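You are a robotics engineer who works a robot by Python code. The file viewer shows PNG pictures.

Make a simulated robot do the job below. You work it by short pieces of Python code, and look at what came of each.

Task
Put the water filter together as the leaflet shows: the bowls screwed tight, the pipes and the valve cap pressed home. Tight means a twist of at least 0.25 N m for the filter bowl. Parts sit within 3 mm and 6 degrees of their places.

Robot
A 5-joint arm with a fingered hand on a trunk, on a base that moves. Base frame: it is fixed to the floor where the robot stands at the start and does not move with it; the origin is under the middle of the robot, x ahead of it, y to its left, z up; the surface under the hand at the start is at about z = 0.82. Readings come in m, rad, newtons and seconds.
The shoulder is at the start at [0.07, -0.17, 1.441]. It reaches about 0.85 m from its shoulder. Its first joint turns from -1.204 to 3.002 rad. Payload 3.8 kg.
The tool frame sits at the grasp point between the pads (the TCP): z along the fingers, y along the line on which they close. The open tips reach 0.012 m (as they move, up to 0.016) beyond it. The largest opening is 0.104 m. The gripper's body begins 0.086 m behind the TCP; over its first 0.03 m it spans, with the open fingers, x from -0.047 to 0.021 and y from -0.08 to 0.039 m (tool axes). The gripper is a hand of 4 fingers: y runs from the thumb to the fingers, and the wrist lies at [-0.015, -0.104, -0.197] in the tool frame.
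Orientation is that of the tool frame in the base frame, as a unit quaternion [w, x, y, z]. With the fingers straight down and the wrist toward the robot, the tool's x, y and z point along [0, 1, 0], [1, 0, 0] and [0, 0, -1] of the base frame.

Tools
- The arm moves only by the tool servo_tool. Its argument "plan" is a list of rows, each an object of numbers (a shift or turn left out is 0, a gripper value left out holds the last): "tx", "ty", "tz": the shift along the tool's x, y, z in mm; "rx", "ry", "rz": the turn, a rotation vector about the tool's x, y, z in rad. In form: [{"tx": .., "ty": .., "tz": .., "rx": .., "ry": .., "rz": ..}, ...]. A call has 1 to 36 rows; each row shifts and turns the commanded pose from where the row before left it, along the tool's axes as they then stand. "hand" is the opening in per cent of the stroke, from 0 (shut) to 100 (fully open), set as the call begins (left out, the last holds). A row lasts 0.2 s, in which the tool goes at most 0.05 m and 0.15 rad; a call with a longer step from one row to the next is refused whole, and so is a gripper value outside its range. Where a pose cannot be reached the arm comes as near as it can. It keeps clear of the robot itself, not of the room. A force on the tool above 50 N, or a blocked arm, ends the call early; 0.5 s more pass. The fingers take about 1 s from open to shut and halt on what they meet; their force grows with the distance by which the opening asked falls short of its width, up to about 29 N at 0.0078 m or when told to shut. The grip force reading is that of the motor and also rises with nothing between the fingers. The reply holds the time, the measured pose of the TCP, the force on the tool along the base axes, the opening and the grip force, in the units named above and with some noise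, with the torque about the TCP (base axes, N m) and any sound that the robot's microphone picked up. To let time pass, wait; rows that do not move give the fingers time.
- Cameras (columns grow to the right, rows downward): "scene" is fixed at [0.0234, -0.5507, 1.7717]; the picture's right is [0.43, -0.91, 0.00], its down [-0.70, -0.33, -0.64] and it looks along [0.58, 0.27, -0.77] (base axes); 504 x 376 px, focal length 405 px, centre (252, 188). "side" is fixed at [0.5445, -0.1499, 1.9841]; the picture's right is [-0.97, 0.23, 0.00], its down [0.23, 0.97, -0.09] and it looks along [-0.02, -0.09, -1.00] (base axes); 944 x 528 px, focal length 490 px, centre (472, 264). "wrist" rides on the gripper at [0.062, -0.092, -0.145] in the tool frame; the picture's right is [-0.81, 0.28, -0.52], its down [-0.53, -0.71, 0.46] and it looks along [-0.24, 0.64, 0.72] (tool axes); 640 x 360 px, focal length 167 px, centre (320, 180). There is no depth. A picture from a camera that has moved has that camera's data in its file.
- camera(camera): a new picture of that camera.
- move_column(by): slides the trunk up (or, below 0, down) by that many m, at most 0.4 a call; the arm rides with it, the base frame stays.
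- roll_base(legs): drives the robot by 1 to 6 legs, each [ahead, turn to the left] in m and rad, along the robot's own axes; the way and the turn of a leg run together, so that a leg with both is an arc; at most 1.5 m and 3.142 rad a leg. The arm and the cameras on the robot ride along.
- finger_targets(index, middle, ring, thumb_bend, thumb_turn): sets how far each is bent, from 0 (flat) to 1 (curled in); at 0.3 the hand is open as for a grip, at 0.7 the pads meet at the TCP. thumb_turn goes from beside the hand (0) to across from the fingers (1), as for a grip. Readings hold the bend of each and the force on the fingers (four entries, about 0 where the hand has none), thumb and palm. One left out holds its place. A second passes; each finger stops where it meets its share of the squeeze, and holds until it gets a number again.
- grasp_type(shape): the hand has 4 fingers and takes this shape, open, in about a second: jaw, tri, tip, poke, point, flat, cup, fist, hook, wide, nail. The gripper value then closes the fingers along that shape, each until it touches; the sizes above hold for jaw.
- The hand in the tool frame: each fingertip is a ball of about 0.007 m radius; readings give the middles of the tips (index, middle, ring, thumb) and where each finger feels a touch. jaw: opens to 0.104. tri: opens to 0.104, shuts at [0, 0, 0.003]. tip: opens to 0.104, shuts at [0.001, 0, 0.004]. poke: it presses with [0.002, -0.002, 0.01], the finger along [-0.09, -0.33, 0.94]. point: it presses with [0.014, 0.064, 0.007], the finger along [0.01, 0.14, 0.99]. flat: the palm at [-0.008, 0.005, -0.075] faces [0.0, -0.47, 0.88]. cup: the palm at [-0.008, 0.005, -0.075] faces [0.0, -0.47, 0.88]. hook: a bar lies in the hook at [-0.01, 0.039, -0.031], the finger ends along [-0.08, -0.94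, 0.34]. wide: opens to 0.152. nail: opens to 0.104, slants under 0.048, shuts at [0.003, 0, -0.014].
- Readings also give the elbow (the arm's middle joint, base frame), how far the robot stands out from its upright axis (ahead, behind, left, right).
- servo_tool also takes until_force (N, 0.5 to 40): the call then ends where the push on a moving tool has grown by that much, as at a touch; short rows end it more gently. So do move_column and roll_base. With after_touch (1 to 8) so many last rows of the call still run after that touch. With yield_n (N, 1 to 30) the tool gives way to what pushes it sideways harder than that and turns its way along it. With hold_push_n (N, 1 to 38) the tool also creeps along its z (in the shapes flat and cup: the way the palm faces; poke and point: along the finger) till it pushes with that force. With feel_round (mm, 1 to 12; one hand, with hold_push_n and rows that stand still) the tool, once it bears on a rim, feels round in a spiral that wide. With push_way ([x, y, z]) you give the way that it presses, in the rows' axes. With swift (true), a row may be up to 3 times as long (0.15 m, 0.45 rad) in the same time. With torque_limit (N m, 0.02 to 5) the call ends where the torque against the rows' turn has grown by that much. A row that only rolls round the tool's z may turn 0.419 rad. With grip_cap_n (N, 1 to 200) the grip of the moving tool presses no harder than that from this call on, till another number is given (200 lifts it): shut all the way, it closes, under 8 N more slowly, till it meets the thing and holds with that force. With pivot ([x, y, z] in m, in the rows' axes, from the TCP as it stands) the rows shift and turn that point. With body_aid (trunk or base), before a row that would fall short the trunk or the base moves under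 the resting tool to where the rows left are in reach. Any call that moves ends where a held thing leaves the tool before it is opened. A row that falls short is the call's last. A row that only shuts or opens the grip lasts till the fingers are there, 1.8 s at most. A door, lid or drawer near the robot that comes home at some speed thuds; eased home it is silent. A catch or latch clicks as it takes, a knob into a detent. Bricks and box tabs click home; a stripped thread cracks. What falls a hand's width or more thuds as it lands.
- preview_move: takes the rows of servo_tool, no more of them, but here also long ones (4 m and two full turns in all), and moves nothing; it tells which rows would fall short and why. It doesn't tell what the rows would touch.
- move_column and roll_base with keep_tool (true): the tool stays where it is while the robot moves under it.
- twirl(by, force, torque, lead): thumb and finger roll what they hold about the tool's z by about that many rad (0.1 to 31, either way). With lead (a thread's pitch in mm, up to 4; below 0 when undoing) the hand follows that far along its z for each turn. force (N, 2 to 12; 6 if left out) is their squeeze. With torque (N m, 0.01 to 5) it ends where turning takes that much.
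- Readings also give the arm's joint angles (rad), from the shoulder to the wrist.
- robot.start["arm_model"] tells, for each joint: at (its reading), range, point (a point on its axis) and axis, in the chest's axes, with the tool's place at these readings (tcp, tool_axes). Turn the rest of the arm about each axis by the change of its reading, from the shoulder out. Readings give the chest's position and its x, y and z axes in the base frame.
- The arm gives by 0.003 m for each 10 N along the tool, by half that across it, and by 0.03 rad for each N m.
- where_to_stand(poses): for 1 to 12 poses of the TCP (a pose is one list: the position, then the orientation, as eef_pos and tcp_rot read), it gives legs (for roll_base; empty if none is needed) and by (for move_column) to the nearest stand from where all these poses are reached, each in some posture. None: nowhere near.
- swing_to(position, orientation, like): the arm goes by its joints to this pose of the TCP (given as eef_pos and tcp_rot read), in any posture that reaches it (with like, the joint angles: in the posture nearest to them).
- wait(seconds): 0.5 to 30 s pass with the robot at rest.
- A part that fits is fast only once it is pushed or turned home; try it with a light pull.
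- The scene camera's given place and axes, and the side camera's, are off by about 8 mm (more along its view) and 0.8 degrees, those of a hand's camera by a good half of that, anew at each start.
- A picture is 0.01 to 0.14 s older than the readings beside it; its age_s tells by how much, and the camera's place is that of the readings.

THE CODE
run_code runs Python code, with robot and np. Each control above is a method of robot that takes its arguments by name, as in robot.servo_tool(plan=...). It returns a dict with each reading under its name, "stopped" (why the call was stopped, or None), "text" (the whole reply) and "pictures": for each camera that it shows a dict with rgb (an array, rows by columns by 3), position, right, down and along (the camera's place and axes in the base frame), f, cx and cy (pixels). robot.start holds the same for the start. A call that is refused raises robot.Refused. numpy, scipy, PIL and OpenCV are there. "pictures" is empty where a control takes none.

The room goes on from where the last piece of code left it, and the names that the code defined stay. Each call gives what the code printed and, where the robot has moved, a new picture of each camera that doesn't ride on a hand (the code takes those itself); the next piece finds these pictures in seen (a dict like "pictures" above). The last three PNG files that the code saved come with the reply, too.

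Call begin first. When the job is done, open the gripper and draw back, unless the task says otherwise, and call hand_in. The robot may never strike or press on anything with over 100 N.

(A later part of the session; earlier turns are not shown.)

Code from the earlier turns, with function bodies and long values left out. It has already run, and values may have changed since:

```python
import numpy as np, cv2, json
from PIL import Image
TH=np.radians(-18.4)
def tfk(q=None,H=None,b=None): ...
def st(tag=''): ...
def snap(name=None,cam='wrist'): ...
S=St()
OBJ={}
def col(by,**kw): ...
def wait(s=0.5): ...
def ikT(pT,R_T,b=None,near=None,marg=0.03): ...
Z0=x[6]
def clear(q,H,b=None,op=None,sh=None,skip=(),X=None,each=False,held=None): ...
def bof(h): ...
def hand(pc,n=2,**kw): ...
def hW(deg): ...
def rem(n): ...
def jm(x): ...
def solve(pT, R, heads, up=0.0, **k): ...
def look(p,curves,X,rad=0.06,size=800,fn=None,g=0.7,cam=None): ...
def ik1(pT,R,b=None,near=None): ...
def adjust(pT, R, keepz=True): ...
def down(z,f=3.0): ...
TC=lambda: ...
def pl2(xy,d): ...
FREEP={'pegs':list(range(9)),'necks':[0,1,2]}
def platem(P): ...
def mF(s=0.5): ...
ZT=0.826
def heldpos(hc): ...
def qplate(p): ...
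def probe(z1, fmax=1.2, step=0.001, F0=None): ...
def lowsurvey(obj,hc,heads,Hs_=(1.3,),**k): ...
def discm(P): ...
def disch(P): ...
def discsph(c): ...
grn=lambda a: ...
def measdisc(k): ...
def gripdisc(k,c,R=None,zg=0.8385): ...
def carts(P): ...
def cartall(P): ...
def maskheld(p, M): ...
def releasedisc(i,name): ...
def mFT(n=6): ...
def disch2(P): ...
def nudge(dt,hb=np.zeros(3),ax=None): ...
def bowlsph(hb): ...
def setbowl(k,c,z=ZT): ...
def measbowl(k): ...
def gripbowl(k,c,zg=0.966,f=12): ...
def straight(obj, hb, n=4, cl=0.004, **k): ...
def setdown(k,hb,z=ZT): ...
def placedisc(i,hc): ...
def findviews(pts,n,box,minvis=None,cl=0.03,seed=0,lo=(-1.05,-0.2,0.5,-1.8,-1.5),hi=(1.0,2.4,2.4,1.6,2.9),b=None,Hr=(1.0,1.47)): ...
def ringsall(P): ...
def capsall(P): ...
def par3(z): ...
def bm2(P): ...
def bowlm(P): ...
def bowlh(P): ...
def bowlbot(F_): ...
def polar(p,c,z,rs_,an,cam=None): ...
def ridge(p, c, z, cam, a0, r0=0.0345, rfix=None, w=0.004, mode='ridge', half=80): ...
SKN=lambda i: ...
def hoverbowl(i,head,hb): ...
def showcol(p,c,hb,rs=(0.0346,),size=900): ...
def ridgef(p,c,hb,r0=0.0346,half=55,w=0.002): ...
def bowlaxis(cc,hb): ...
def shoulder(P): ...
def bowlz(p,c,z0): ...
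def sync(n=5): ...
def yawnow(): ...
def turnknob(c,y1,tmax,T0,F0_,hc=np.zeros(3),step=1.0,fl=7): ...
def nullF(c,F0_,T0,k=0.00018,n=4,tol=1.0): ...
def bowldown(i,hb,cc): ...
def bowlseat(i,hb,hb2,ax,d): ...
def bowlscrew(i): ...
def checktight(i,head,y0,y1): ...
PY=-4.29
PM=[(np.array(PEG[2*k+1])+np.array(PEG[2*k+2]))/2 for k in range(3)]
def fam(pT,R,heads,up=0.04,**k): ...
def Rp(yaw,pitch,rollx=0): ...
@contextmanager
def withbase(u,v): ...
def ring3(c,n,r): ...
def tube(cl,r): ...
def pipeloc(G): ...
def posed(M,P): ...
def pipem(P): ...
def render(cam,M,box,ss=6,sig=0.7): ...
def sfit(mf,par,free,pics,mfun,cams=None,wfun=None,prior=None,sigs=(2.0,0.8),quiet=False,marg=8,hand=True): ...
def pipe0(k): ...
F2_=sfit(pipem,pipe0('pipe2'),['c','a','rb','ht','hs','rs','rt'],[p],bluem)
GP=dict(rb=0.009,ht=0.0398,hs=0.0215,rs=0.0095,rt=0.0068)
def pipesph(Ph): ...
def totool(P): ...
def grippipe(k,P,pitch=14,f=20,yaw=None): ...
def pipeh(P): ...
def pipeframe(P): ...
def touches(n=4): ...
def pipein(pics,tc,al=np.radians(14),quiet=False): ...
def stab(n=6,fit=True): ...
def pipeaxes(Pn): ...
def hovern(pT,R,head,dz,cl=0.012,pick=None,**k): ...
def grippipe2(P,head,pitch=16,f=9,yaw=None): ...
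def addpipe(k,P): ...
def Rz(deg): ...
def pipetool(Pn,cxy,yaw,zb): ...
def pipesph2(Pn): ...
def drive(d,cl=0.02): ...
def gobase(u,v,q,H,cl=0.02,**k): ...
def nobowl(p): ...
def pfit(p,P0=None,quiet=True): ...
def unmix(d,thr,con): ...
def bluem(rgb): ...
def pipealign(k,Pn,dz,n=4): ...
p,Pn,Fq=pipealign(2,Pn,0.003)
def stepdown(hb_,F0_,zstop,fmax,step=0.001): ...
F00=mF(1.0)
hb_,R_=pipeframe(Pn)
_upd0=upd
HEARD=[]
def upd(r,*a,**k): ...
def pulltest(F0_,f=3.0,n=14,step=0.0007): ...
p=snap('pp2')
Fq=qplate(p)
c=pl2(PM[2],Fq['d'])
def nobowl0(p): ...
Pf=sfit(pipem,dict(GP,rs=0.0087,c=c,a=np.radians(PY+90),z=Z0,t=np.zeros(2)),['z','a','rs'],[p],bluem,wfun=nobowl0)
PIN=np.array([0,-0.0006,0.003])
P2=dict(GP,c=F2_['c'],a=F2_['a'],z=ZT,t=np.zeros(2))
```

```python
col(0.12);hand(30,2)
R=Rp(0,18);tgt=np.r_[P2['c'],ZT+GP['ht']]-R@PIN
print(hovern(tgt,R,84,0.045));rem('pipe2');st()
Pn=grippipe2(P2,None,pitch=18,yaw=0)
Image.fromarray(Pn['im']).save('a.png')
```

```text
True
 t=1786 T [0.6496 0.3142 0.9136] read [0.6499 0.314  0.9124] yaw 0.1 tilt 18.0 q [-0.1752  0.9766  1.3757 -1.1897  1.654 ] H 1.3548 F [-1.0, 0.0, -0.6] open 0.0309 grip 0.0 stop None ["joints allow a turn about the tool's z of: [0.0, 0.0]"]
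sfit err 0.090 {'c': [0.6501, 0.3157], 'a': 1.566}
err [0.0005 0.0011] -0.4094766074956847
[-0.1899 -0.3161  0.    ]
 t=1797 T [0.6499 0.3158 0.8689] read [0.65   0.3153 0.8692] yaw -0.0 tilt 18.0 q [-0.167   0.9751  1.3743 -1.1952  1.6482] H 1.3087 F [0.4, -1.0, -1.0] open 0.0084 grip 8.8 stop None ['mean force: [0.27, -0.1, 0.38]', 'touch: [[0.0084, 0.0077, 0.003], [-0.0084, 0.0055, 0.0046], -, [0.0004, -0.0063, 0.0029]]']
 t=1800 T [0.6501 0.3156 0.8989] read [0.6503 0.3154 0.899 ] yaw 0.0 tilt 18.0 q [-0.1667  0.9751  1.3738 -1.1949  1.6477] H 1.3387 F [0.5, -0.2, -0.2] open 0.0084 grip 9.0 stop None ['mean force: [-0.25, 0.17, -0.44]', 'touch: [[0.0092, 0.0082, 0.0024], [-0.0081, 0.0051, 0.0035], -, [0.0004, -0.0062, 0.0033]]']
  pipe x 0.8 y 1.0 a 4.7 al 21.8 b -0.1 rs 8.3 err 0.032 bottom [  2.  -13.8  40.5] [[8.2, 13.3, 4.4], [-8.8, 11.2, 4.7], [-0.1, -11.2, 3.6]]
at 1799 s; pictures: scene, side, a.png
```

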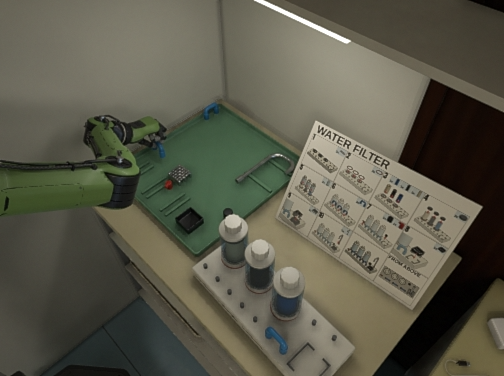

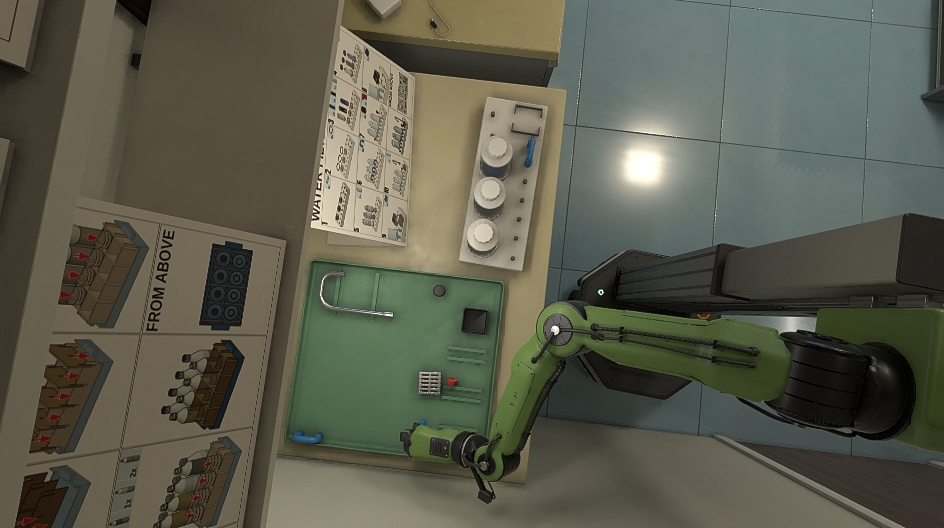

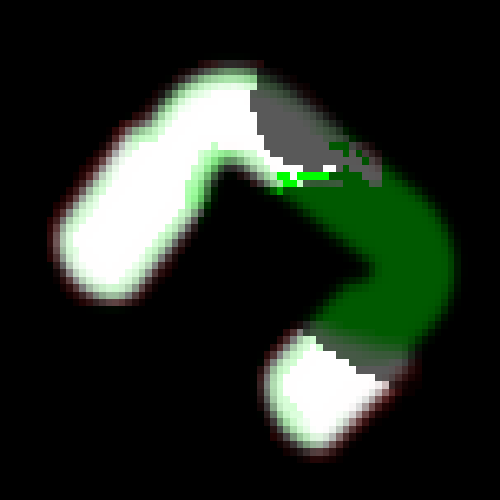

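```python
GP['rs']=0.0086;GP['rt']=0.0063
S.held=pipesph2(Pn);col(0.06)
for dal,da in ((0,0),(-0.05,-0.08),(0.04,0.05),(0.04,-0.08)):
    pT,R=pipetool(dict(Pn,al=Pn['al']+dal,a=Pn['a']+da),PM[1],PY,Z0+0.0127);print(dal,da);fam(pT,R,range(-4,24,3),skip=('peg3','peg4'))
```

```text
0 0
   head -1 [-0.54  2.41  2.29 -0.72  2.37  1.09] jm 0.16 0.0093 plate
   head 2 [-0.58  2.23  2.3  -0.79  2.23  1.11] jm 0.21 0.0094 plate
   head 5 [-0.59  2.04  2.3  -0.83  2.06  1.14] jm 0.21 0.0094 plate
   head 8 [-0.58  1.81  2.29 -0.86  1.86  1.17] jm 0.22 0.0094 plate
   head 11 [-0.54  1.49  2.24 -0.85  1.56  1.21] jm 0.27 0.0094 plate
   head 11 [-0.28  0.59  1.69 -0.44  0.64  1.42] jm 0.82 0.0093 plate
-0.05 -0.08
   head -1 [-0.65  2.49  2.27 -0.77  2.52  1.12] jm 0.08 0.0088 plate
   head 2 [-0.68  2.34  2.28 -0.83  2.4   1.14] jm 0.23 0.0088 plate
   head 5 [-0.69  2.17  2.28 -0.87  2.27  1.16] jm 0.23 0.0088 plate
   head 8 [-0.68  1.98  2.28 -0.9   2.11  1.18] jm 0.23 0.0088 plate
   head 11 [-0.65  1.74  2.26 -0.91  1.9   1.2 ] jm 0.25 0.0088 plate
   head 11 [-0.26  0.57  1.71 -0.54  0.69  1.42] jm 0.81 0.0088 plate
   head 14 [-0.56  1.37  2.19 -0.89  1.54  1.25] jm 0.32 0.0088 plate
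   head 14 [-0.42  0.93  2.02 -0.78  1.08  1.32] jm 0.49 0.0088 plate
0.04 0.05
   head -1 [-0.48  2.35  2.3  -0.69  2.28  1.07] jm 0.21 0.0089 plate
   head 2 [-0.52  2.16  2.32 -0.76  2.11  1.1 ] jm 0.20 0.0089 plate
   head 5 [-0.53  1.95  2.31 -0.81  1.92  1.13] jm 0.20 0.0089 plate
   head 8 [-0.52  1.67  2.29 -0.83  1.68  1.17] jm 0.22 0.0089 plate
   head 11 [-0.44  1.14  2.15 -0.75  1.16  1.25] jm 0.36 0.0089 plate
   head 11 [-0.38  0.85  1.99 -0.62  0.87  1.32] jm 0.53 0.0089 plate
0.04 -0.08
   head -1 [-0.56  2.43  2.33 -0.83  2.46  1.08] jm 0.13 0.0087 plate
   head 2 [-0.58  2.26  2.34 -0.89  2.32  1.11] jm 0.17 0.0087 plate
   head 5 [-0.58  2.06  2.34 -0.93  2.14  1.13] jm 0.17 0.0087 plate
   head 8 [-0.56  1.81  2.33 -0.95  1.92  1.16] jm 0.18 0.0087 plate
   head 8 [-0.27  0.66  1.96 -0.69  0.75  1.33] jm 0.55 0.0086 plate
   head 11 [-0.46  1.31  2.26 -0.93  1.43  1.21] jm 0.25 0.0087 plate
   head 11 [-0.41  1.15  2.22 -0.9   1.27  1.24] jm 0.30 0.0087 plate
at 1801 s; pictures: scene, side
```

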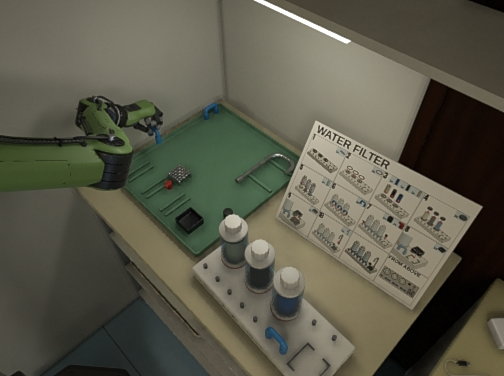

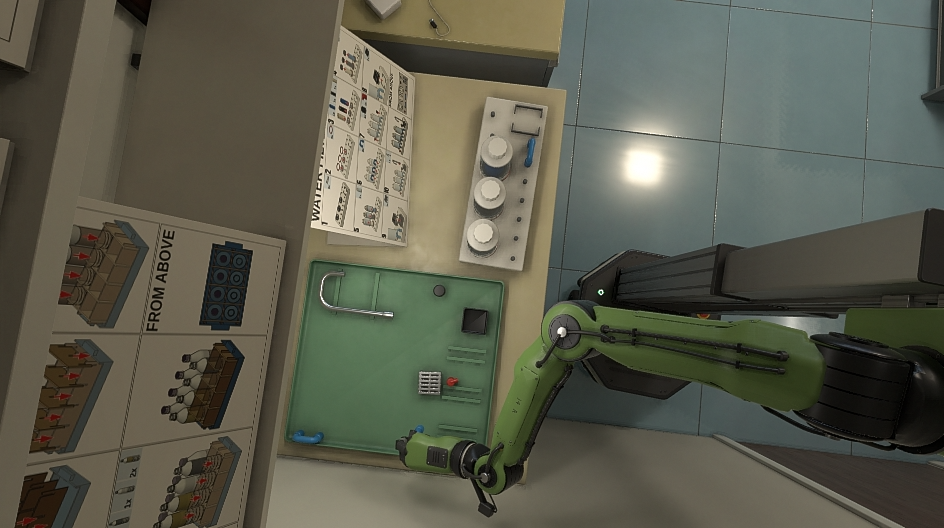

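```python
def pipeto(k,head,Pn):
    pT,R=pipetool(Pn,PM[k],PY,Z0+0.0127)
    assert hovern(pT,R,head,0.03,0.012,pick=lambda x:x[1]);wait();st()
    p,Pn,Fq=pipealign(k,Pn,0.015,2);p,Pn,Fq=pipealign(k,Pn,0.003,6)
    Image.fromarray(np.hstack([Pn['im'],look(p,platem(Fq),[*PM[k],Z0+0.02],0.05,500)])).save('a.png')
    F00=mF(1.0);Pn=pfit(snap(),Pn);hb_,R_=pipeframe(Pn)
    F_=stepdown(hb_,F00,0.002,3);return Pn,hb_,F00,F_
Pn,hb_,F00,F_=pipeto(1,6,Pn)
```

```text
t=1818 T [ 0.4647 -0.2522  0.9459] read [ 0.4647 -0.2529  0.9477] yaw 0.8 tilt 21.8 q [-0.5929  2.0123  2.3032 -0.8375  2.039 ] H 1.1750 F [0.9, 0.3, 0.8] open 0.0085 grip 8.9 stop None ['mean force: [-0.23, -0.02, 0.13]', 'touch: [[0.009, 0.0077, 0.0029], [-0.0095, 0.0059, 0.0039], -, [-0.0005, -0.0065, 0.0036]]']
  pipe x 1.3 y 1.6 a 4.8 al 22.3 b -0.3 rs 8.6 err 0.055 bottom [  2.4 -13.5  40.3] [[8.6, 11.9, 2.6], [-8.7, 11.3, 3.7], [0.5, -11.6, 2.8]]
  err [ -1.    1.1 -15.3] rot [ 0.1 -0.4  0.2] dz -1.2
  pipe x 1.6 y 1.8 a 5.1 al 22.5 b -1.4 rs 8.5 err 0.040 bottom [  2.  -13.4  40.3] [[8.6, 11.9, 2.6], [-8.7, 11.3, 3.7], [0.5, -11.6, 2.8]]
  err [-1.2  0.1 -0.5] rot [ 1.  -0.2  0.8] dz -0.5
  pipe x 1.7 y 1.7 a 5.1 al 22.2 b -1.6 rs 8.6 err 0.048 bottom [  2.  -13.2  40.4] [[8.6, 11.9, 2.6], [-8.7, 11.3, 3.7], [0.5, -11.6, 2.8]]
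  err [ -1.4   0.2 -12.4] rot [1.1 0.2 1. ] dz -0.4
  pipe x 1.4 y 1.0 a 4.1 al 21.1 b -0.4 rs 8.5 err 0.040 bottom [  2.2 -13.3  40.6] [[8.6, 11.9, 2.6], [-8.0, 10.1, 4.3], [0.1, -11.5, 2.8]]
  err [ 0.9 -0.3  0. ] rot [-0.7  1.  -1.3] dz -0.7
  pipe x 1.7 y 0.9 a 3.0 al 21.6 b -1.6 rs 8.5 err 0.052 bottom [  1.4 -13.7  40.5] [[8.5, 11.8, 3.7], [-8.0, 10.1, 4.3], [0.1, -11.5, 2.8]]
  err [0.2 0.  0.1] rot [ 1.4 -0.5 -0.7] dz -0.8
  pipe x 1.9 y 1.0 a 4.1 al 21.3 b -0.9 rs 8.4 err 0.034 bottom [  2.4 -13.4  40.6] [[8.5, 11.8, 3.7], [-8.0, 10.1, 4.3], [1.3, -11.9, 2.8]]
  err [-0.1  0.   0. ] rot [-1.1  0.3  0.7] dz -0.3
  pipe x 2.0 y 0.9 a 4.3 al 20.9 b -1.0 rs 8.5 err 0.038 bottom [  2.4 -13.3  40.7] [[8.5, 11.8, 3.7], [-8.0, 10.1, 4.3], [1.3, -11.9, 2.8]]
14.7:[0.2, -0.3, 0.1]
13.7:[0.2, 0.1, -0.3]
12.6:[0.4, -0.1, 0.4]
11.6:[-0.5, -0.2, 0.2]
10.6:[-0.3, -0.2, 0.2]
9.6:[-0.2, -0.1, 0.1]
8.6:[-0.2, 0.3, -0.1]
7.5:[-0.0, -0.1, -0.1]
6.5:[-0.3, 0.2, 0.3]
5.5:[0.3, 0.2, -0.2]
4.5:[0.2, -0.0, 0.1]
3.5:[0.1, 0.3, 0.1]
2.5:[-0.0, 0.2, -0.2]
2.1:[0.0, -0.1, 0.1]
at 1844 s; pictures: scene, side, a.png
```

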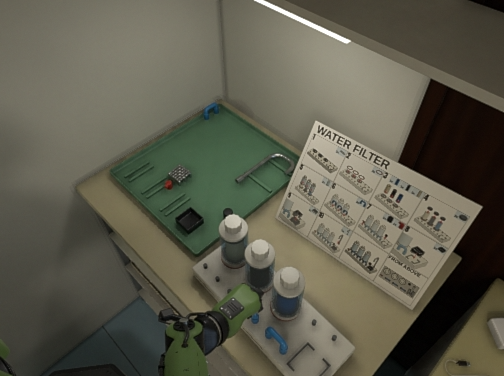

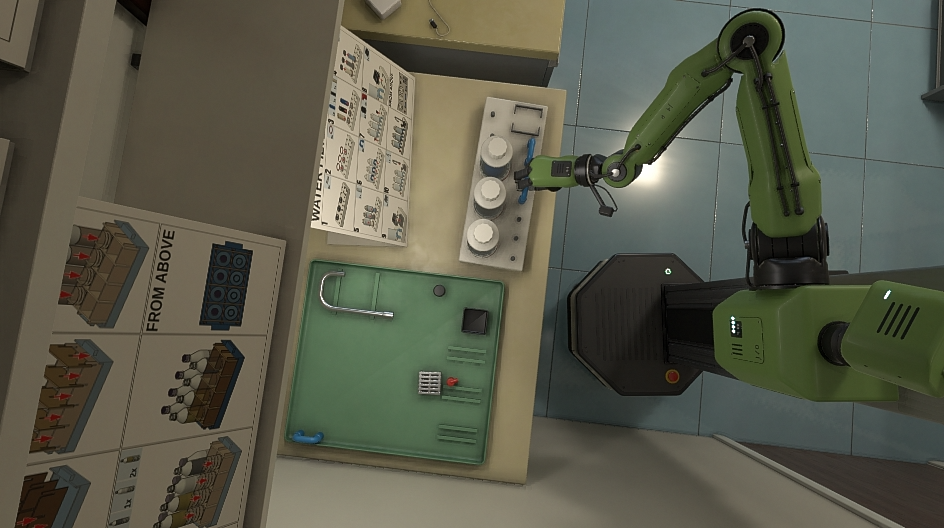

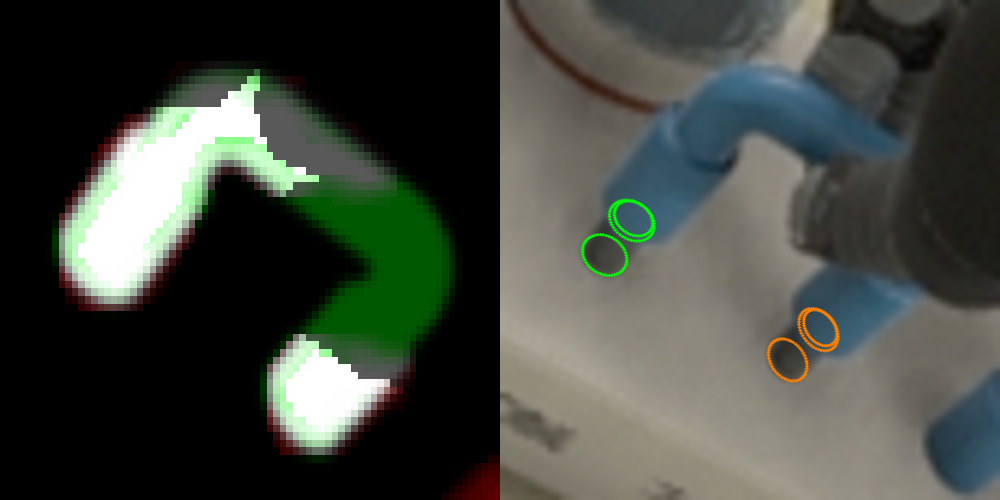

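```python
def pipehome(k,hb_,F00):
    n0=len(HEARD);hand(0,3,grip_cap_n=22)
    F_=stepdown(hb_,F00,-0.007,12,0.0006);ok=pulltest(F00);print('heard',HEARD[n0:],'holds',ok)
    if not ok: return False
    col(-0.001);hand(25,4);S.held=None;wait();col(0.04);wait()
    addpipe('pp%d'%k,dict(c=PM[k],a=np.radians(PY+90),z=Z0));FREEP['pegs']=[j for j in FREEP['pegs'] if j not in(2*k+1,2*k+2)]
    p=snap('pp%d'%k);Image.fromarray(look(p,[],[*PM[k],Z0+0.02],0.08,800)).save('a.png');return True
pipehome(1,hb_,F00)
print('pipe3')
for u,v in ((0.07,0.089),(0.07,0.03),(0.07,-0.03)):
 with withbase(u,v):
  for y in (50,60,70,80,90):
    for pt in (15,30):
      L=solve(np.r_[0.905,0.35,ZT+0.043],Rp(y,pt),range(40,104,6),0.04,op=0.04,sh='tri',skip=('pipe3',))
      if L:
        l=max(L,key=lambda t:t[0]+0.02*jm(t[2]));print(u,v,y,pt,len(L),'head %.0f'%np.degrees(l[2][6]-TH),l[2][:6].round(2),l[0],l[1])
```

```text
>> heard: snap t=1850
1.5:[0.3, 0.1, 0.6]
1.0:[0.6, 1.0, -0.0]
0.4:[-0.4, 0.7, -0.1]
-0.1:[0.1, 0.2, -0.3]
-0.7:[0.6, 1.9, 1.3]
heard: snap
-1.3:[3.0, 5.9, 0.1]
-1.9:[2.3, 5.3, 1.9]
-2.4:[2.7, 5.7, 1.9]
-2.9:[1.3, 3.8, 4.1]
-3.3:[2.7, 2.0, 5.6]
-3.7:[0.1, -0.2, 9.2]
-4.1:[-0.7, -1.4, 8.9]
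-4.5:[-1.8, -2.4, 10.1]
-4.9:[-1.1, -1.7, 11.4]
-5.3:[0.6, -0.6, 12.2]
pull 10.3 10.3 7.6 5.4 6.2 3.5 2.7 -0.1 -0.6 -2.4 -2.7 -6.1 [ 3.8 -1.  -6.1]
heard [(1850.1, 'heard: snap')] holds True
pipe3
0.07 0.089 50 15 13 head 88 [-0.71  1.44  0.68  0.38  1.87  1.21] 0.0214 rimL
0.07 0.089 50 30 6 head 76 [-0.37  1.42  1.01  0.14  1.59  1.15] 0.0204 floor
0.07 0.089 60 15 10 head 88 [-0.69  1.49  0.52  0.67  1.8   1.16] 0.0214 rimL
0.07 0.089 60 30 9 head 76 [-0.4   1.51  0.89  0.43  1.62  1.11] 0.0204 floor
0.07 0.089 70 30 6 head 76 [-0.41  1.67  0.7   0.78  1.71  1.01] 0.0204 floor
0.07 0.03 50 15 11 head 94 [-0.76  1.47  0.57  0.42  1.98  1.19] 0.0214 rimL
0.07 0.03 50 30 6 head 82 [-0.38  1.43  0.94  0.12  1.65  1.15] 0.0204 floor
0.07 0.03 60 15 8 head 88 [-0.75  1.64  0.54  0.65  1.96  1.11] 0.0214 rimL
0.07 0.03 60 30 8 head 82 [-0.41  1.51  0.8   0.41  1.66  1.1 ] 0.0204 floor
0.07 0.03 70 30 5 head 82 [-0.43  1.69  0.58  0.8   1.77  0.99] 0.0204 floor
0.07 -0.03 50 15 8 head 100 [-0.85  1.52  0.39  0.53  2.14  1.13] 0.0214 rimL
0.07 -0.03 50 30 10 head 88 [-0.43  1.48  0.84  0.12  1.76  1.13] 0.0205 floor
0.07 -0.03 60 30 7 head 88 [-0.44  1.55  0.69  0.43  1.75  1.08] 0.0205 floor
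at 1879 s; pictures: scene, side, a.png
```

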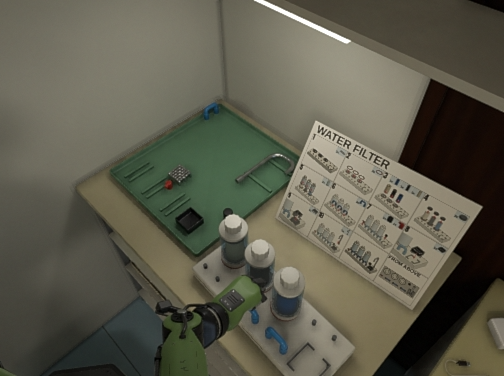

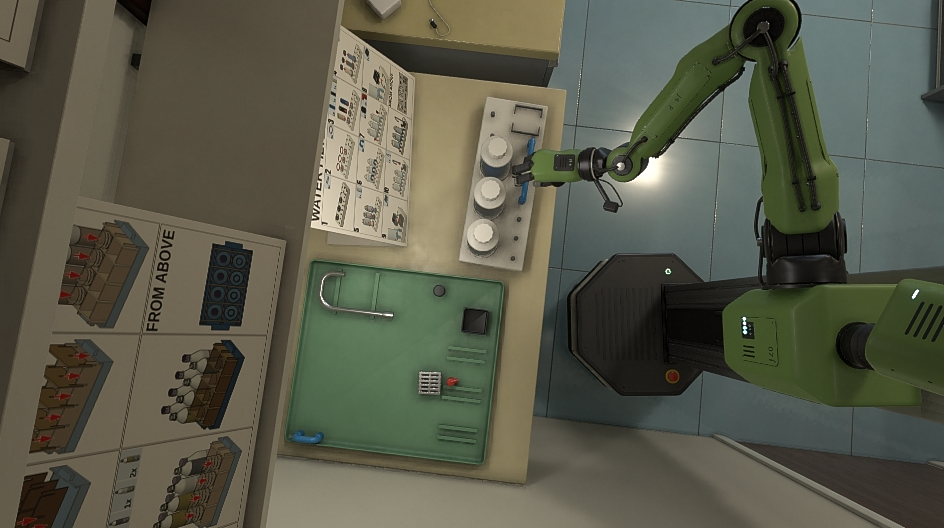

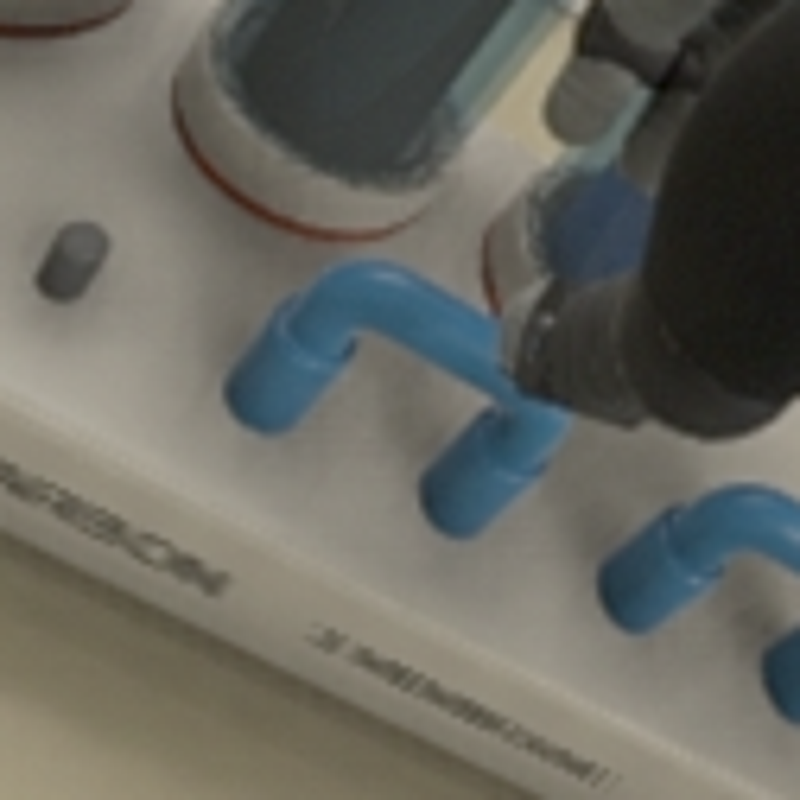

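```python
col(0.14);hand(42,2)
print(gobase(0.064,0.089,S.q,1.40))
R=Rp(62,24);fam(np.r_[0.905,0.35,ZT+0.043],R,range(60,92,4),op=0.043,sh='tri',skip=('pipe3',))
```

```text
[0.0665 0.0893 0.    ]
   head 72 [-0.6   2.09  0.38  1.02  2.18  0.81] jm 0.34 -0.0335 table
   head 72 [-0.55  1.82  0.85  0.57  1.91  1.01] jm 0.60 0.0222 floor
   head 76 [-0.63  2.05  0.18  1.15  2.18  0.81] jm 0.15 -0.0438 table
   head 76 [-0.54  1.67  0.81  0.54  1.79  1.07] jm 0.61 0.0222 floor
   head 80 [-0.52  1.54  0.72  0.57  1.7   1.12] jm 0.63 0.0222 floor
   head 84 [ 2.47  1.22  0.12 -1.33 -1.    0.82] jm 0.08 -0.0323 table
   head 84 [-0.49  1.44  0.6   0.64  1.63  1.15] jm 0.56 0.0222 floor
   head 88 [ 2.47  1.28  0.25 -1.41 -1.03  0.83] jm 0.21 -0.0278 table
   head 88 [-0.47  1.37  0.44  0.73  1.58  1.17] jm 0.41 0.0223 floor
at 1887 s; pictures: scene, side
```

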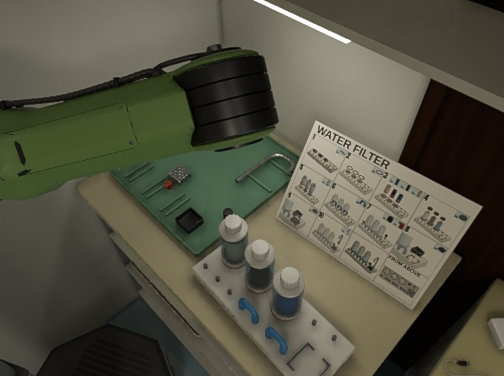

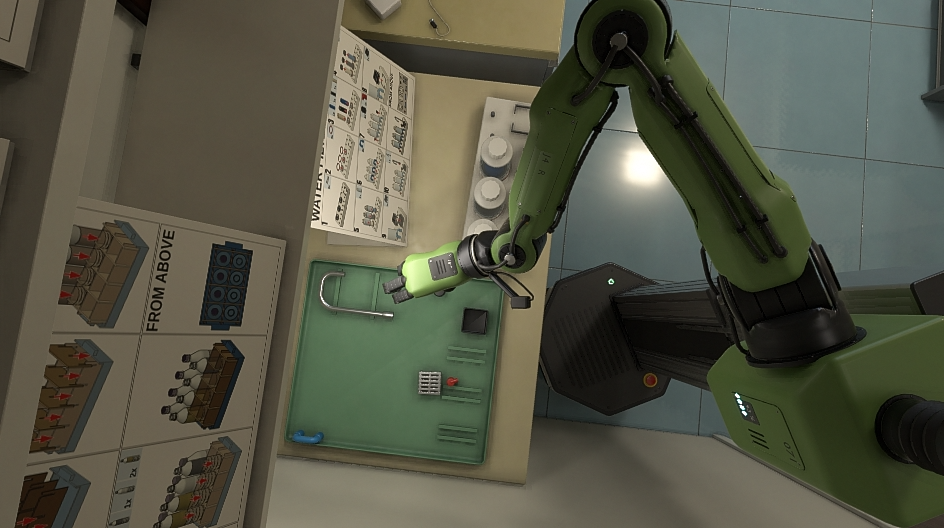

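```python
print(drive(-0.02))
R=Rp(62,24);tgt=np.r_[0.905,0.35,ZT+GP['ht']]-R@PIN
print(hovern(tgt,R,79,0.045,pick=lambda x:x[5]));wait();st()
p=snap('p3a');P3=sfit(pipem,dict(GP,c=np.array([0.905,0.35]),a=0.0,z=ZT,t=np.zeros(2)),['c','a'],[p],bluem,sigs=(4,2,0.8),marg=14)
Image.fromarray(np.hstack([P3['im'],look(p,[],[0.905,0.35,0.85],0.07,500)])).save('a.png')
```

```text
[0.0547 0.0836 0.    ]
True
 t=1907 T [0.9049 0.3493 0.914 ] read [0.9049 0.3484 0.9126] yaw 62.0 tilt 24.0 q [-0.5531  1.6732  0.6468  0.663   1.8241] H 1.0935 F [-1.0, -0.8, 0.2] open 0.0416 grip 0.1 stop None ['mean force: [-0.08, 0.31, -0.27]']
sfit err 0.029 {'c': [0.9071, 0.3542], 'a': -0.0263}
at 1907 s; pictures: scene, side, a.png
```

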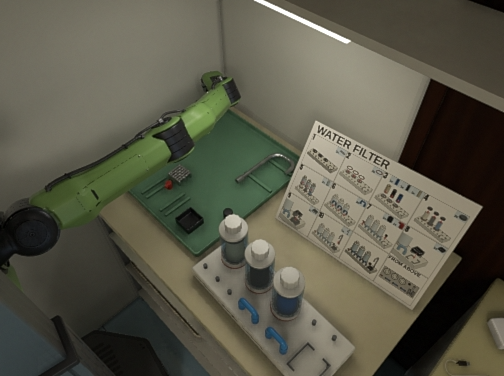

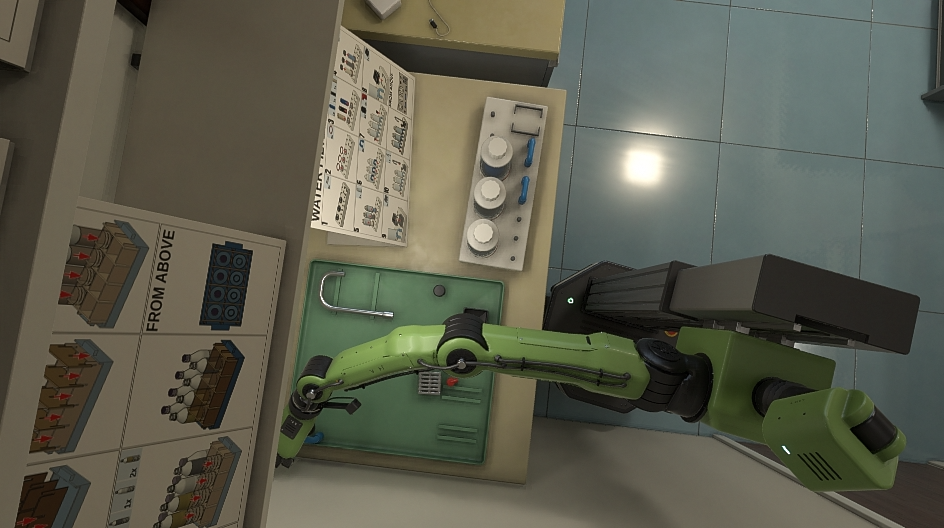

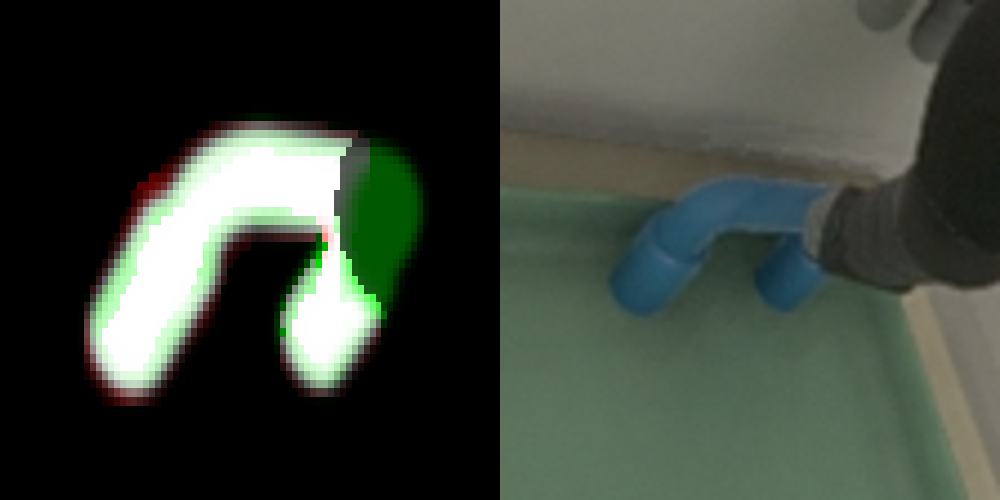

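```python
R=Rp(64,24);tgt=np.r_[P3['c'],ZT+GP['ht']]-R@np.array([0,0.001,0.003])
x=ik1(tgt+[0,0,0.03],R);print(x,clear(x[:5],x[5]-0.03,each=3,skip=('pipe3',)))
adjust(tgt+[0,0,0.03],R);wait();p=snap();P3=sfit(pipem,P3,['c','a'],[p],bluem)
e=P3['c']-heldpos([0,0.001,0.003])[:2];print(e)
if np.linalg.norm(e)>0.0008: adjust(tfk()[0]+np.r_[e,0],R)
r=down(tgt[2],4);assert not r['stopped'];print(mF());ims=[look(snap(),[],[0,0,0.02],0.05,500,cam=TC())]
hand(0,10,grip_cap_n=3);wait(1);st();ims.append(look(snap(),[],[0,0,0.02],0.05,500,cam=TC()))
hand(0,4,grip_cap_n=9);wait(1);st();ims.append(look(snap(),[],[0,0,0.02],0.05,500,cam=TC()))
Image.fromarray(np.hstack(ims)).save('a.png')
```

```text
[-0.5604  1.738   0.5586  0.7801  1.8722  1.0338] {'floor': 0.0209, 'rimL': 0.0253, 'table': 0.0264}
sfit err 0.080 {'c': [0.9073, 0.354], 'a': -0.0248}
[-0.      0.0002]
[ 0.1802 -0.1614 -0.24  ]
 t=1917 T [0.9065 0.3519 0.8681] read [0.9075 0.3515 0.8666] yaw 63.9 tilt 24.0 q [-0.5606  1.7376  0.5585  0.7791  1.8722] H 1.0040 F [-0.1, 0.2, 0.4] open 0.0096 grip 2.6 stop None ['mean force: [0.06, 0.07, 0.01]', 'touch: [[0.008, 0.0042, 0.0023], [-0.01, 0.0058, 0.0023], -, [0.0013, -0.0079, 0.0015]]']
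 t=1919 T [0.9065 0.3518 0.8681] read [0.9074 0.3515 0.8666] yaw 63.9 tilt 24.0 q [-0.5606  1.7376  0.5585  0.7791  1.8722] H 1.0040 F [0.1, -0.8, 0.4] open 0.0098 grip 9.2 stop None ['mean force: [-0.03, 0.06, 0.13]', 'touch: [[0.0081, 0.0053, 0.001], [-0.0094, 0.0057, 0.0028], -, [0.0017, -0.0072, 0.0005]]']
at 1919 s; pictures: scene, side, a.png
```

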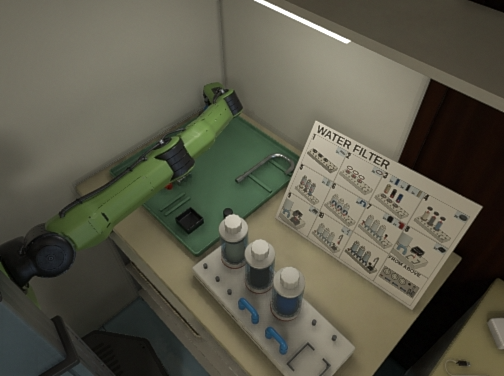

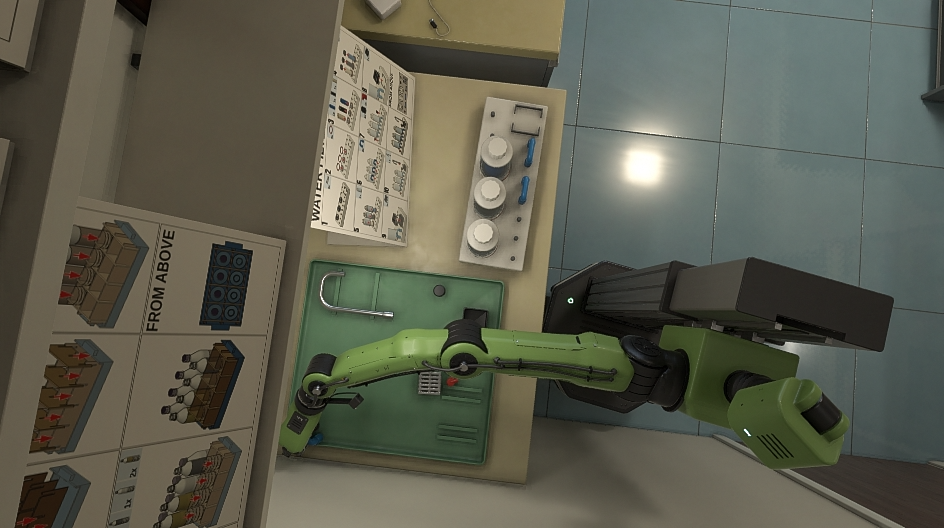

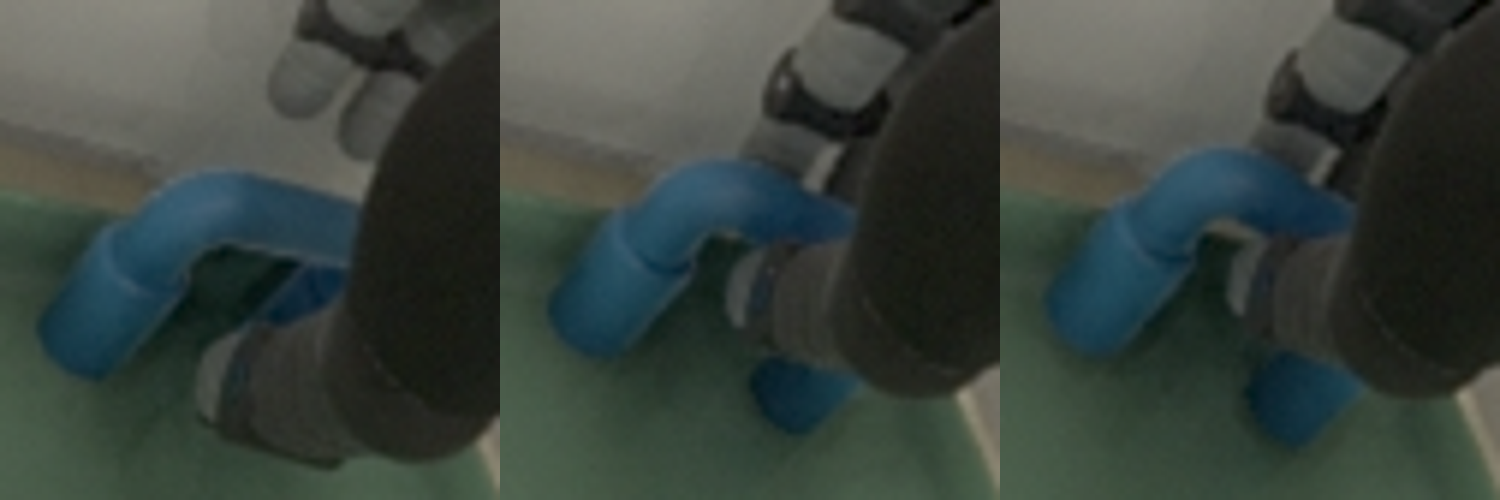

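```python
rem('pipe3');S.op=0.018;col(0.01);wait();st();col(0.05);wait();st()
GZ=0.0035
def pfit(p,P0=None,quiet=True):
    ft=np.array(S.r['fingertips']);P=dict(GP,x=0.,y=(ft[0,1]+ft[1,1])/4+ft[3,1]/2,z=GZ,a=0.0,b=0.0,al=0.4,rs=0.0086,rt=0.0063)
    if P0: P.update({k:P0[k] for k in('x','a','al')})
    o=sfit(lambda P:pipeh(dict(P,c=np.array([P['x'],P['y']]))),P,['x','y','a','al','b','rs'],[p],bluem,cams=[TC()],prior=dict(y=0.0002,b=0.01,rs=0.0002),quiet=True,wfun=nobowl);o['c']=np.array([o['x'],o['y']])
    print('  pipe x %.1f y %.1f a %.1f al %.1f b %.1f rs %.1f err %.3f'%(o['x']*1e3,o['y']*1e3,np.degrees(o['a']),np.degrees(o['al']),np.degrees(o['b']),o['rs']*1e3,o['err']),'bottom',(pipeframe(o)[0]*1e3).round(1));return o
tc=touches();print(tc)
for GZ in (0.003,0.001,-0.001): Pn=pfit(snap())
S.held=pipesph2(Pn);Image.fromarray(Pn['im']).save('a.png')
```

```text
t=1920 T [0.9065 0.3518 0.878 ] read [0.9064 0.3507 0.8771] yaw 63.9 tilt 24.0 q [-0.5605  1.7374  0.5589  0.7787  1.8721] H 1.0140 F [-0.2, 0.2, -0.6] open 0.0094 grip 9.3 stop None ['mean force: [0.01, -0.08, -0.43]', 'touch: [[0.0084, 0.0041, 0.0011], [-0.0084, 0.0065, 0.0019], -, [0.0014, -0.0077, 0.0007]]']
 t=1922 T [0.9066 0.3518 0.9279] read [0.9074 0.3523 0.9263] yaw 63.9 tilt 24.0 q [-0.5605  1.7372  0.559   0.7785  1.8721] H 1.0640 F [0.9, -0.3, -0.3] open 0.0094 grip 9.1 stop None ['mean force: [0.04, -0.34, 0.18]', 'touch: [[0.0071, 0.0033, 0.0007], [-0.009, 0.0063, 0.0017], -, [0.0011, -0.007, 0.0005]]']
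[array([0.008 , 0.004 , 0.0012]), array([-0.0097,  0.0057,  0.0019]), None, array([ 0.0001, -0.0069,  0.0011])]
  pipe x -1.8 y 0.4 a -4.5 al 27.3 b 0.5 rs 8.6 err 0.055 bottom [ -2.9 -17.8  38.4]
  pipe x -1.7 y -0.2 a -5.1 al 27.9 b 2.0 rs 8.4 err 0.039 bottom [ -2.1 -18.8  36.2]
  pipe x -1.3 y -1.3 a -5.4 al 27.3 b 2.4 rs 8.3 err 0.045 bottom [ -1.5 -19.4  34.4]
at 1926 s; pictures: scene, side, a.png
```

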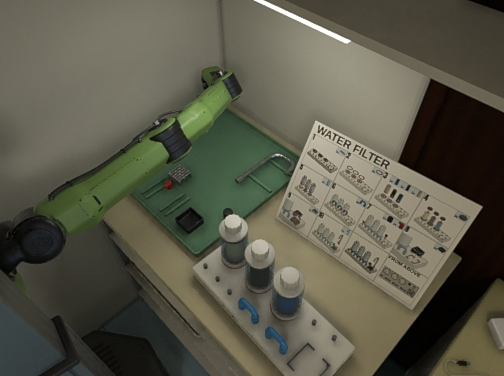

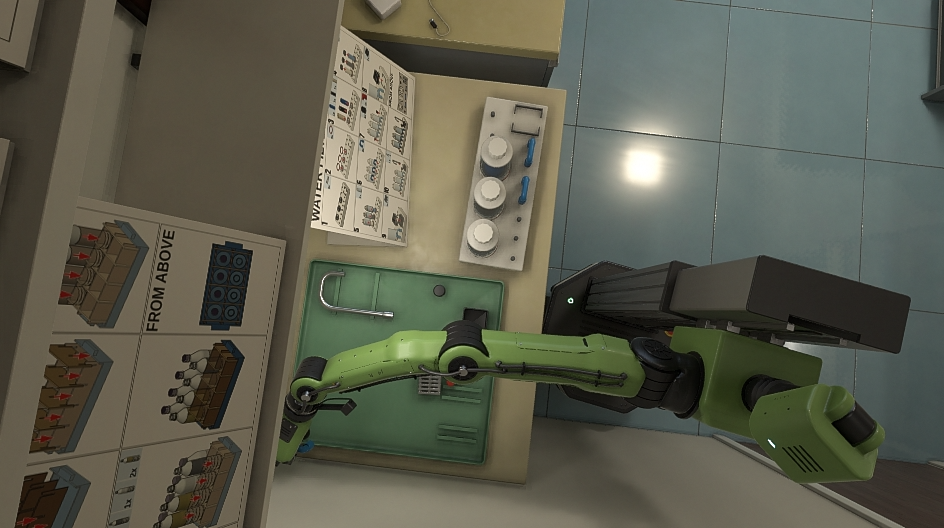

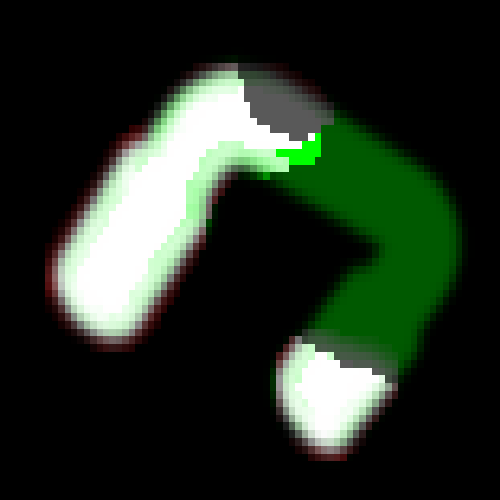

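```python
GZ=0.0005;Pn=pfit(snap());S.held=pipesph2(Pn)
pT,R=pipetool(Pn,PM[0],PY,Z0+0.0127)
for u,v in ((-0.06,0.029),(-0.12,0.0),(-0.12,0.05)):
  with withbase(u,v):
    print(u,v);fam(pT,R,range(0,36,3),skip=('peg1','peg2'))
```

```text
pipe x -1.5 y -0.6 a -5.1 al 27.3 b 1.8 rs 8.4 err 0.049 bottom [ -2.  -18.8  35.9]
-0.06 0.029
   head 15 [-1.01  2.47  2.42 -1.49  2.78  1.18] jm 0.09 0.0094 plate
-0.12 0.0
   head 15 [ 0.34  0.5   2.33 -1.66  0.53  1.09] jm 0.18 0.0093 plate
   head 18 [ 0.18  0.62  2.33 -1.54  0.71  1.13] jm 0.18 0.0094 plate
   head 21 [ 0.05  0.76  2.33 -1.47  0.89  1.15] jm 0.18 0.0095 plate
   head 24 [-0.08  0.93  2.33 -1.43  1.1   1.16] jm 0.18 0.0098 plate
   head 27 [-0.24  1.14  2.34 -1.4   1.37  1.17] jm 0.17 0.01 plate
   head 27 [-0.97  2.16  2.28 -1.4   2.61  1.2 ] jm 0.18 0.0094 plate
-0.12 0.05
   head 3 [ 0.42  0.25  2.2  -1.52  0.27  1.1 ] jm 0.31 0.0093 plate
   head 6 [ 0.26  0.35  2.18 -1.37  0.39  1.15] jm 0.33 0.0093 plate
   head 9 [ 0.17  0.46  2.18 -1.3   0.52  1.17] jm 0.33 0.0096 plate
   head 12 [ 0.08  0.58  2.19 -1.26  0.66  1.18] jm 0.32 0.0097 plate
   head 15 [-0.95  2.39  2.22 -1.24  2.7   1.18] jm 0.17 0.0084 plate
   head 18 [-0.86  2.23  2.26 -1.23  2.54  1.17] jm 0.26 0.0092 plate
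   head 18 [-0.11  0.89  2.22 -1.23  1.03  1.19] jm 0.29 0.0133 plate
   head 21 [-0.74  1.99  2.28 -1.23  2.31  1.17] jm 0.23 0.0093 plate
   head 21 [-0.22  1.07  2.25 -1.22  1.26  1.19] jm 0.27 0.0104 plate
at 1926 s; pictures: none, as the robot has not moved
```

```python
with withbase(-0.15,0.025):
  for dal,da in ((0,0),(-0.07,0.09),(0.03,0.09),(0.03,-0.04)):
    pT,R=pipetool(dict(Pn,al=Pn['al']+dal,a=Pn['a']+da),PM[0],PY,Z0+0.0127);print(dal,da);fam(pT,R,range(12,34,3),skip=('peg1','peg2'))
```

```text
0 0
   head 12 [ 0.32  0.45  2.16 -1.44  0.49  1.13] jm 0.35 0.0093 plate
   head 15 [ 0.2   0.56  2.16 -1.35  0.63  1.16] jm 0.36 0.0094 plate
   head 18 [ 0.1   0.68  2.16 -1.3   0.78  1.17] jm 0.36 0.0095 plate
   head 21 [-0.01  0.81  2.17 -1.27  0.95  1.18] jm 0.35 0.01 plate
   head 24 [-0.96  2.2   2.16 -1.25  2.61  1.2 ] jm 0.20 0.0092 plate
-0.07 0.09
   head 12 [ 0.14  0.42  1.98 -1.14  0.45  1.24] jm 0.53 0.0094 plate
   head 18 [-1.06  2.48  2.07 -1.1   2.75  1.22] jm 0.09 0.0087 plate
   head 18 [ 0.01  0.61  2.   -1.09  0.69  1.25] jm 0.51 0.0093 plate
   head 21 [-0.97  2.32  2.11 -1.1   2.61  1.21] jm 0.18 0.0087 plate
   head 21 [-0.07  0.73  2.02 -1.08  0.84  1.26] jm 0.49 0.009 plate
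   head 24 [-0.89  2.13  2.14 -1.1   2.45  1.2 ] jm 0.26 0.0087 plate
   head 24 [-0.16  0.87  2.05 -1.08  1.01  1.25] jm 0.47 0.0095 plate
   head 27 [-0.79  1.91  2.15 -1.11  2.23  1.21] jm 0.36 0.0087 plate
   head 27 [-0.28  1.05  2.08 -1.09  1.24  1.24] jm 0.43 0.0088 plate
0.03 0.09
   head 12 [ 0.18  0.48  2.11 -1.21  0.49  1.18] jm 0.40 0.0106 plate
   head 18 [-0.89  2.39  2.18 -1.18  2.62  1.16] jm 0.18 0.0084 plate
   head 18 [ 0.03  0.73  2.14 -1.17  0.78  1.19] jm 0.37 0.0115 plate
   head 21 [-0.8   2.2   2.21 -1.18  2.45  1.15] jm 0.30 0.0083 plate
   head 21 [-0.06  0.87  2.16 -1.17  0.95  1.19] jm 0.35 0.0099 plate
   head 24 [-0.69  1.97  2.24 -1.18  2.22  1.15] jm 0.28 0.0084 plate
   head 24 [-0.18  1.06  2.19 -1.17  1.19  1.18] jm 0.32 0.0093 plate
0.03 -0.04
   head 12 [ 0.43  0.45  2.21 -1.58  0.49  1.08] jm 0.31 0.0089 plate
   head 15 [ 0.27  0.57  2.21 -1.46  0.64  1.12] jm 0.31 0.0089 plate
   head 18 [ 0.15  0.7   2.21 -1.39  0.81  1.14] jm 0.31 0.0091 plate
   head 21 [ 0.03  0.84  2.21 -1.34  0.99  1.16] jm 0.30 0.0095 plate
   head 24 [-0.1   1.01  2.22 -1.31  1.21  1.17] jm 0.29 0.0104 plate
   head 24 [-1.05  2.28  2.14 -1.32  2.76  1.21] jm 0.10 0.009 plate
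   head 27 [-0.32  1.3   2.24 -1.28  1.58  1.17] jm 0.28 0.0132 plate
   head 27 [-0.8   1.96  2.22 -1.29  2.39  1.18] jm 0.30 0.0088 plate
at 1926 s; pictures: none, as the robot has not moved
```

```python
pT,R=pipetool(Pn,PM[0],PY,Z0+0.0127)
with withbase(-0.15,0.025): x=min(ikT(pT,R,bof(hW(21))),key=lambda x:x[1])
print(x);col(0.08)
print(gobase(-0.15,0.025,x,x[5]+0.26));wait();Pn=pfit(snap(),Pn);S.held=pipesph2(Pn)
def pipeto(k,head,Pn,pick):
    pT,R=pipetool(Pn,PM[k],PY,Z0+0.0127)
    assert hovern(pT,R,head,0.03,0.012,pick=pick);wait();st()
    p,Pn,Fq=pipealign(k,Pn,0.015,2);p,Pn,Fq=pipealign(k,Pn,0.004,6)
    Image.fromarray(np.hstack([Pn['im'],look(p,platem(Fq),[*PM[k],Z0+0.02],0.05,500)])).save('a.png')
    F00=mF(1.0);Pn=pfit(snap(),Pn);hb_,R_=pipeframe(Pn)
    F_=stepdown(hb_,F00,0.002,3);return Pn,hb_,F00,F_
Pn,hb_,F00,F_=pipeto(0,21,Pn,lambda x:-x[1])
```

```text
[-0.0051  0.8099  2.1655 -1.2721  0.9495  1.1842]
[-0.1527  0.0238  0.    ]
  pipe x -1.3 y -0.1 a -0.1 al 24.2 b 2.4 rs 8.8 err 0.027 bottom [  0.2 -16.4  36.8]
 t=1958 T [ 0.4726 -0.1606  0.9437] read [ 0.4716 -0.1606  0.9443] yaw -4.5 tilt 24.3 q [-0.0577  0.7485  2.0612 -1.1286  0.846 ] H 1.2679 F [-0.1, -0.4, -0.5] open 0.0085 grip 8.7 stop None ['mean force: [0.21, -0.02, -0.08]', 'touch: [[0.0082, 0.0038, 0.0009], [-0.0098, 0.0061, 0.0019], -, [0.0002, -0.0069, 0.0014]]']
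  pipe x -1.6 y -1.3 a -2.3 al 21.6 b 2.7 rs 8.7 err 0.018 bottom [ -0.4 -16.   37.5]
  err [  0.8   1.6 -14.8] rot [ 0.7  2.5 -2. ] dz -0.5
  pipe x -1.4 y -1.0 a -2.0 al 21.6 b 1.7 rs 8.6 err 0.021 bottom [ -0.7 -15.7  37.5]
  err [-1.  -0.9  0. ] rot [0.7 0.  0.4] dz -0.2
  pipe x -1.1 y -0.7 a -3.9 al 24.7 b 2.3 rs 8.6 err 0.033 bottom [ -0.7 -17.3  36.7]
  err [  0.8  -1.2 -11.2] rot [ 0.7 -3.1 -1.5] dz -0.2
  pipe x -0.9 y -0.8 a -0.5 al 25.5 b 3.8 rs 8.5 err 0.027 bottom [  1.3 -17.9  36.4]
  err [-0.2 -1.2 -0.2] rot [-2.8 -0.6  2.7] dz -0.5
  pipe x -1.0 y -0.5 a -2.0 al 25.9 b 2.2 rs 8.6 err 0.026 bottom [ -0.2 -17.9  36.3]
  err [ 0.7  1.8 -0.2] rot [ 2.1 -0.6 -0.8] dz -0.9
  pipe x -0.8 y -0.5 a -2.1 al 25.9 b 1.9 rs 8.5 err 0.026 bottom [ -0.2 -17.9  36.3]
  err [-0.5 -0.1 -0.3] rot [ 0.4 -0.1  0.1] dz -0.5
  pipe x -0.6 y -0.4 a -2.2 al 25.9 b 1.4 rs 8.5 err 0.026 bottom [ -0.4 -17.8  36.3]
16.1:[0.0, 0.1, -0.2]
15.3:[-0.5, -0.2, 0.1]
14.3:[-0.3, -0.4, -0.2]
13.3:[-0.1, -0.3, 0.4]
12.3:[0.0, -0.2, -0.3]
11.5:[-0.0, -0.6, 0.2]
10.4:[-0.1, -0.3, 0.4]
9.4:[-0.2, -0.4, 0.6]
8.4:[0.1, -0.6, 0.5]
7.5:[-0.2, -0.5, -0.8]
6.6:[-0.4, -0.6, 0.0]
5.7:[-0.1, -0.6, 0.5]
4.8:[-0.2, -0.9, 0.0]
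3.8:[-0.0, -0.6, 0.0]
2.8:[0.4, -0.5, -0.1]
2.1:[-0.0, -0.2, 0.1]
at 1986 s; pictures: scene, side, a.png
```

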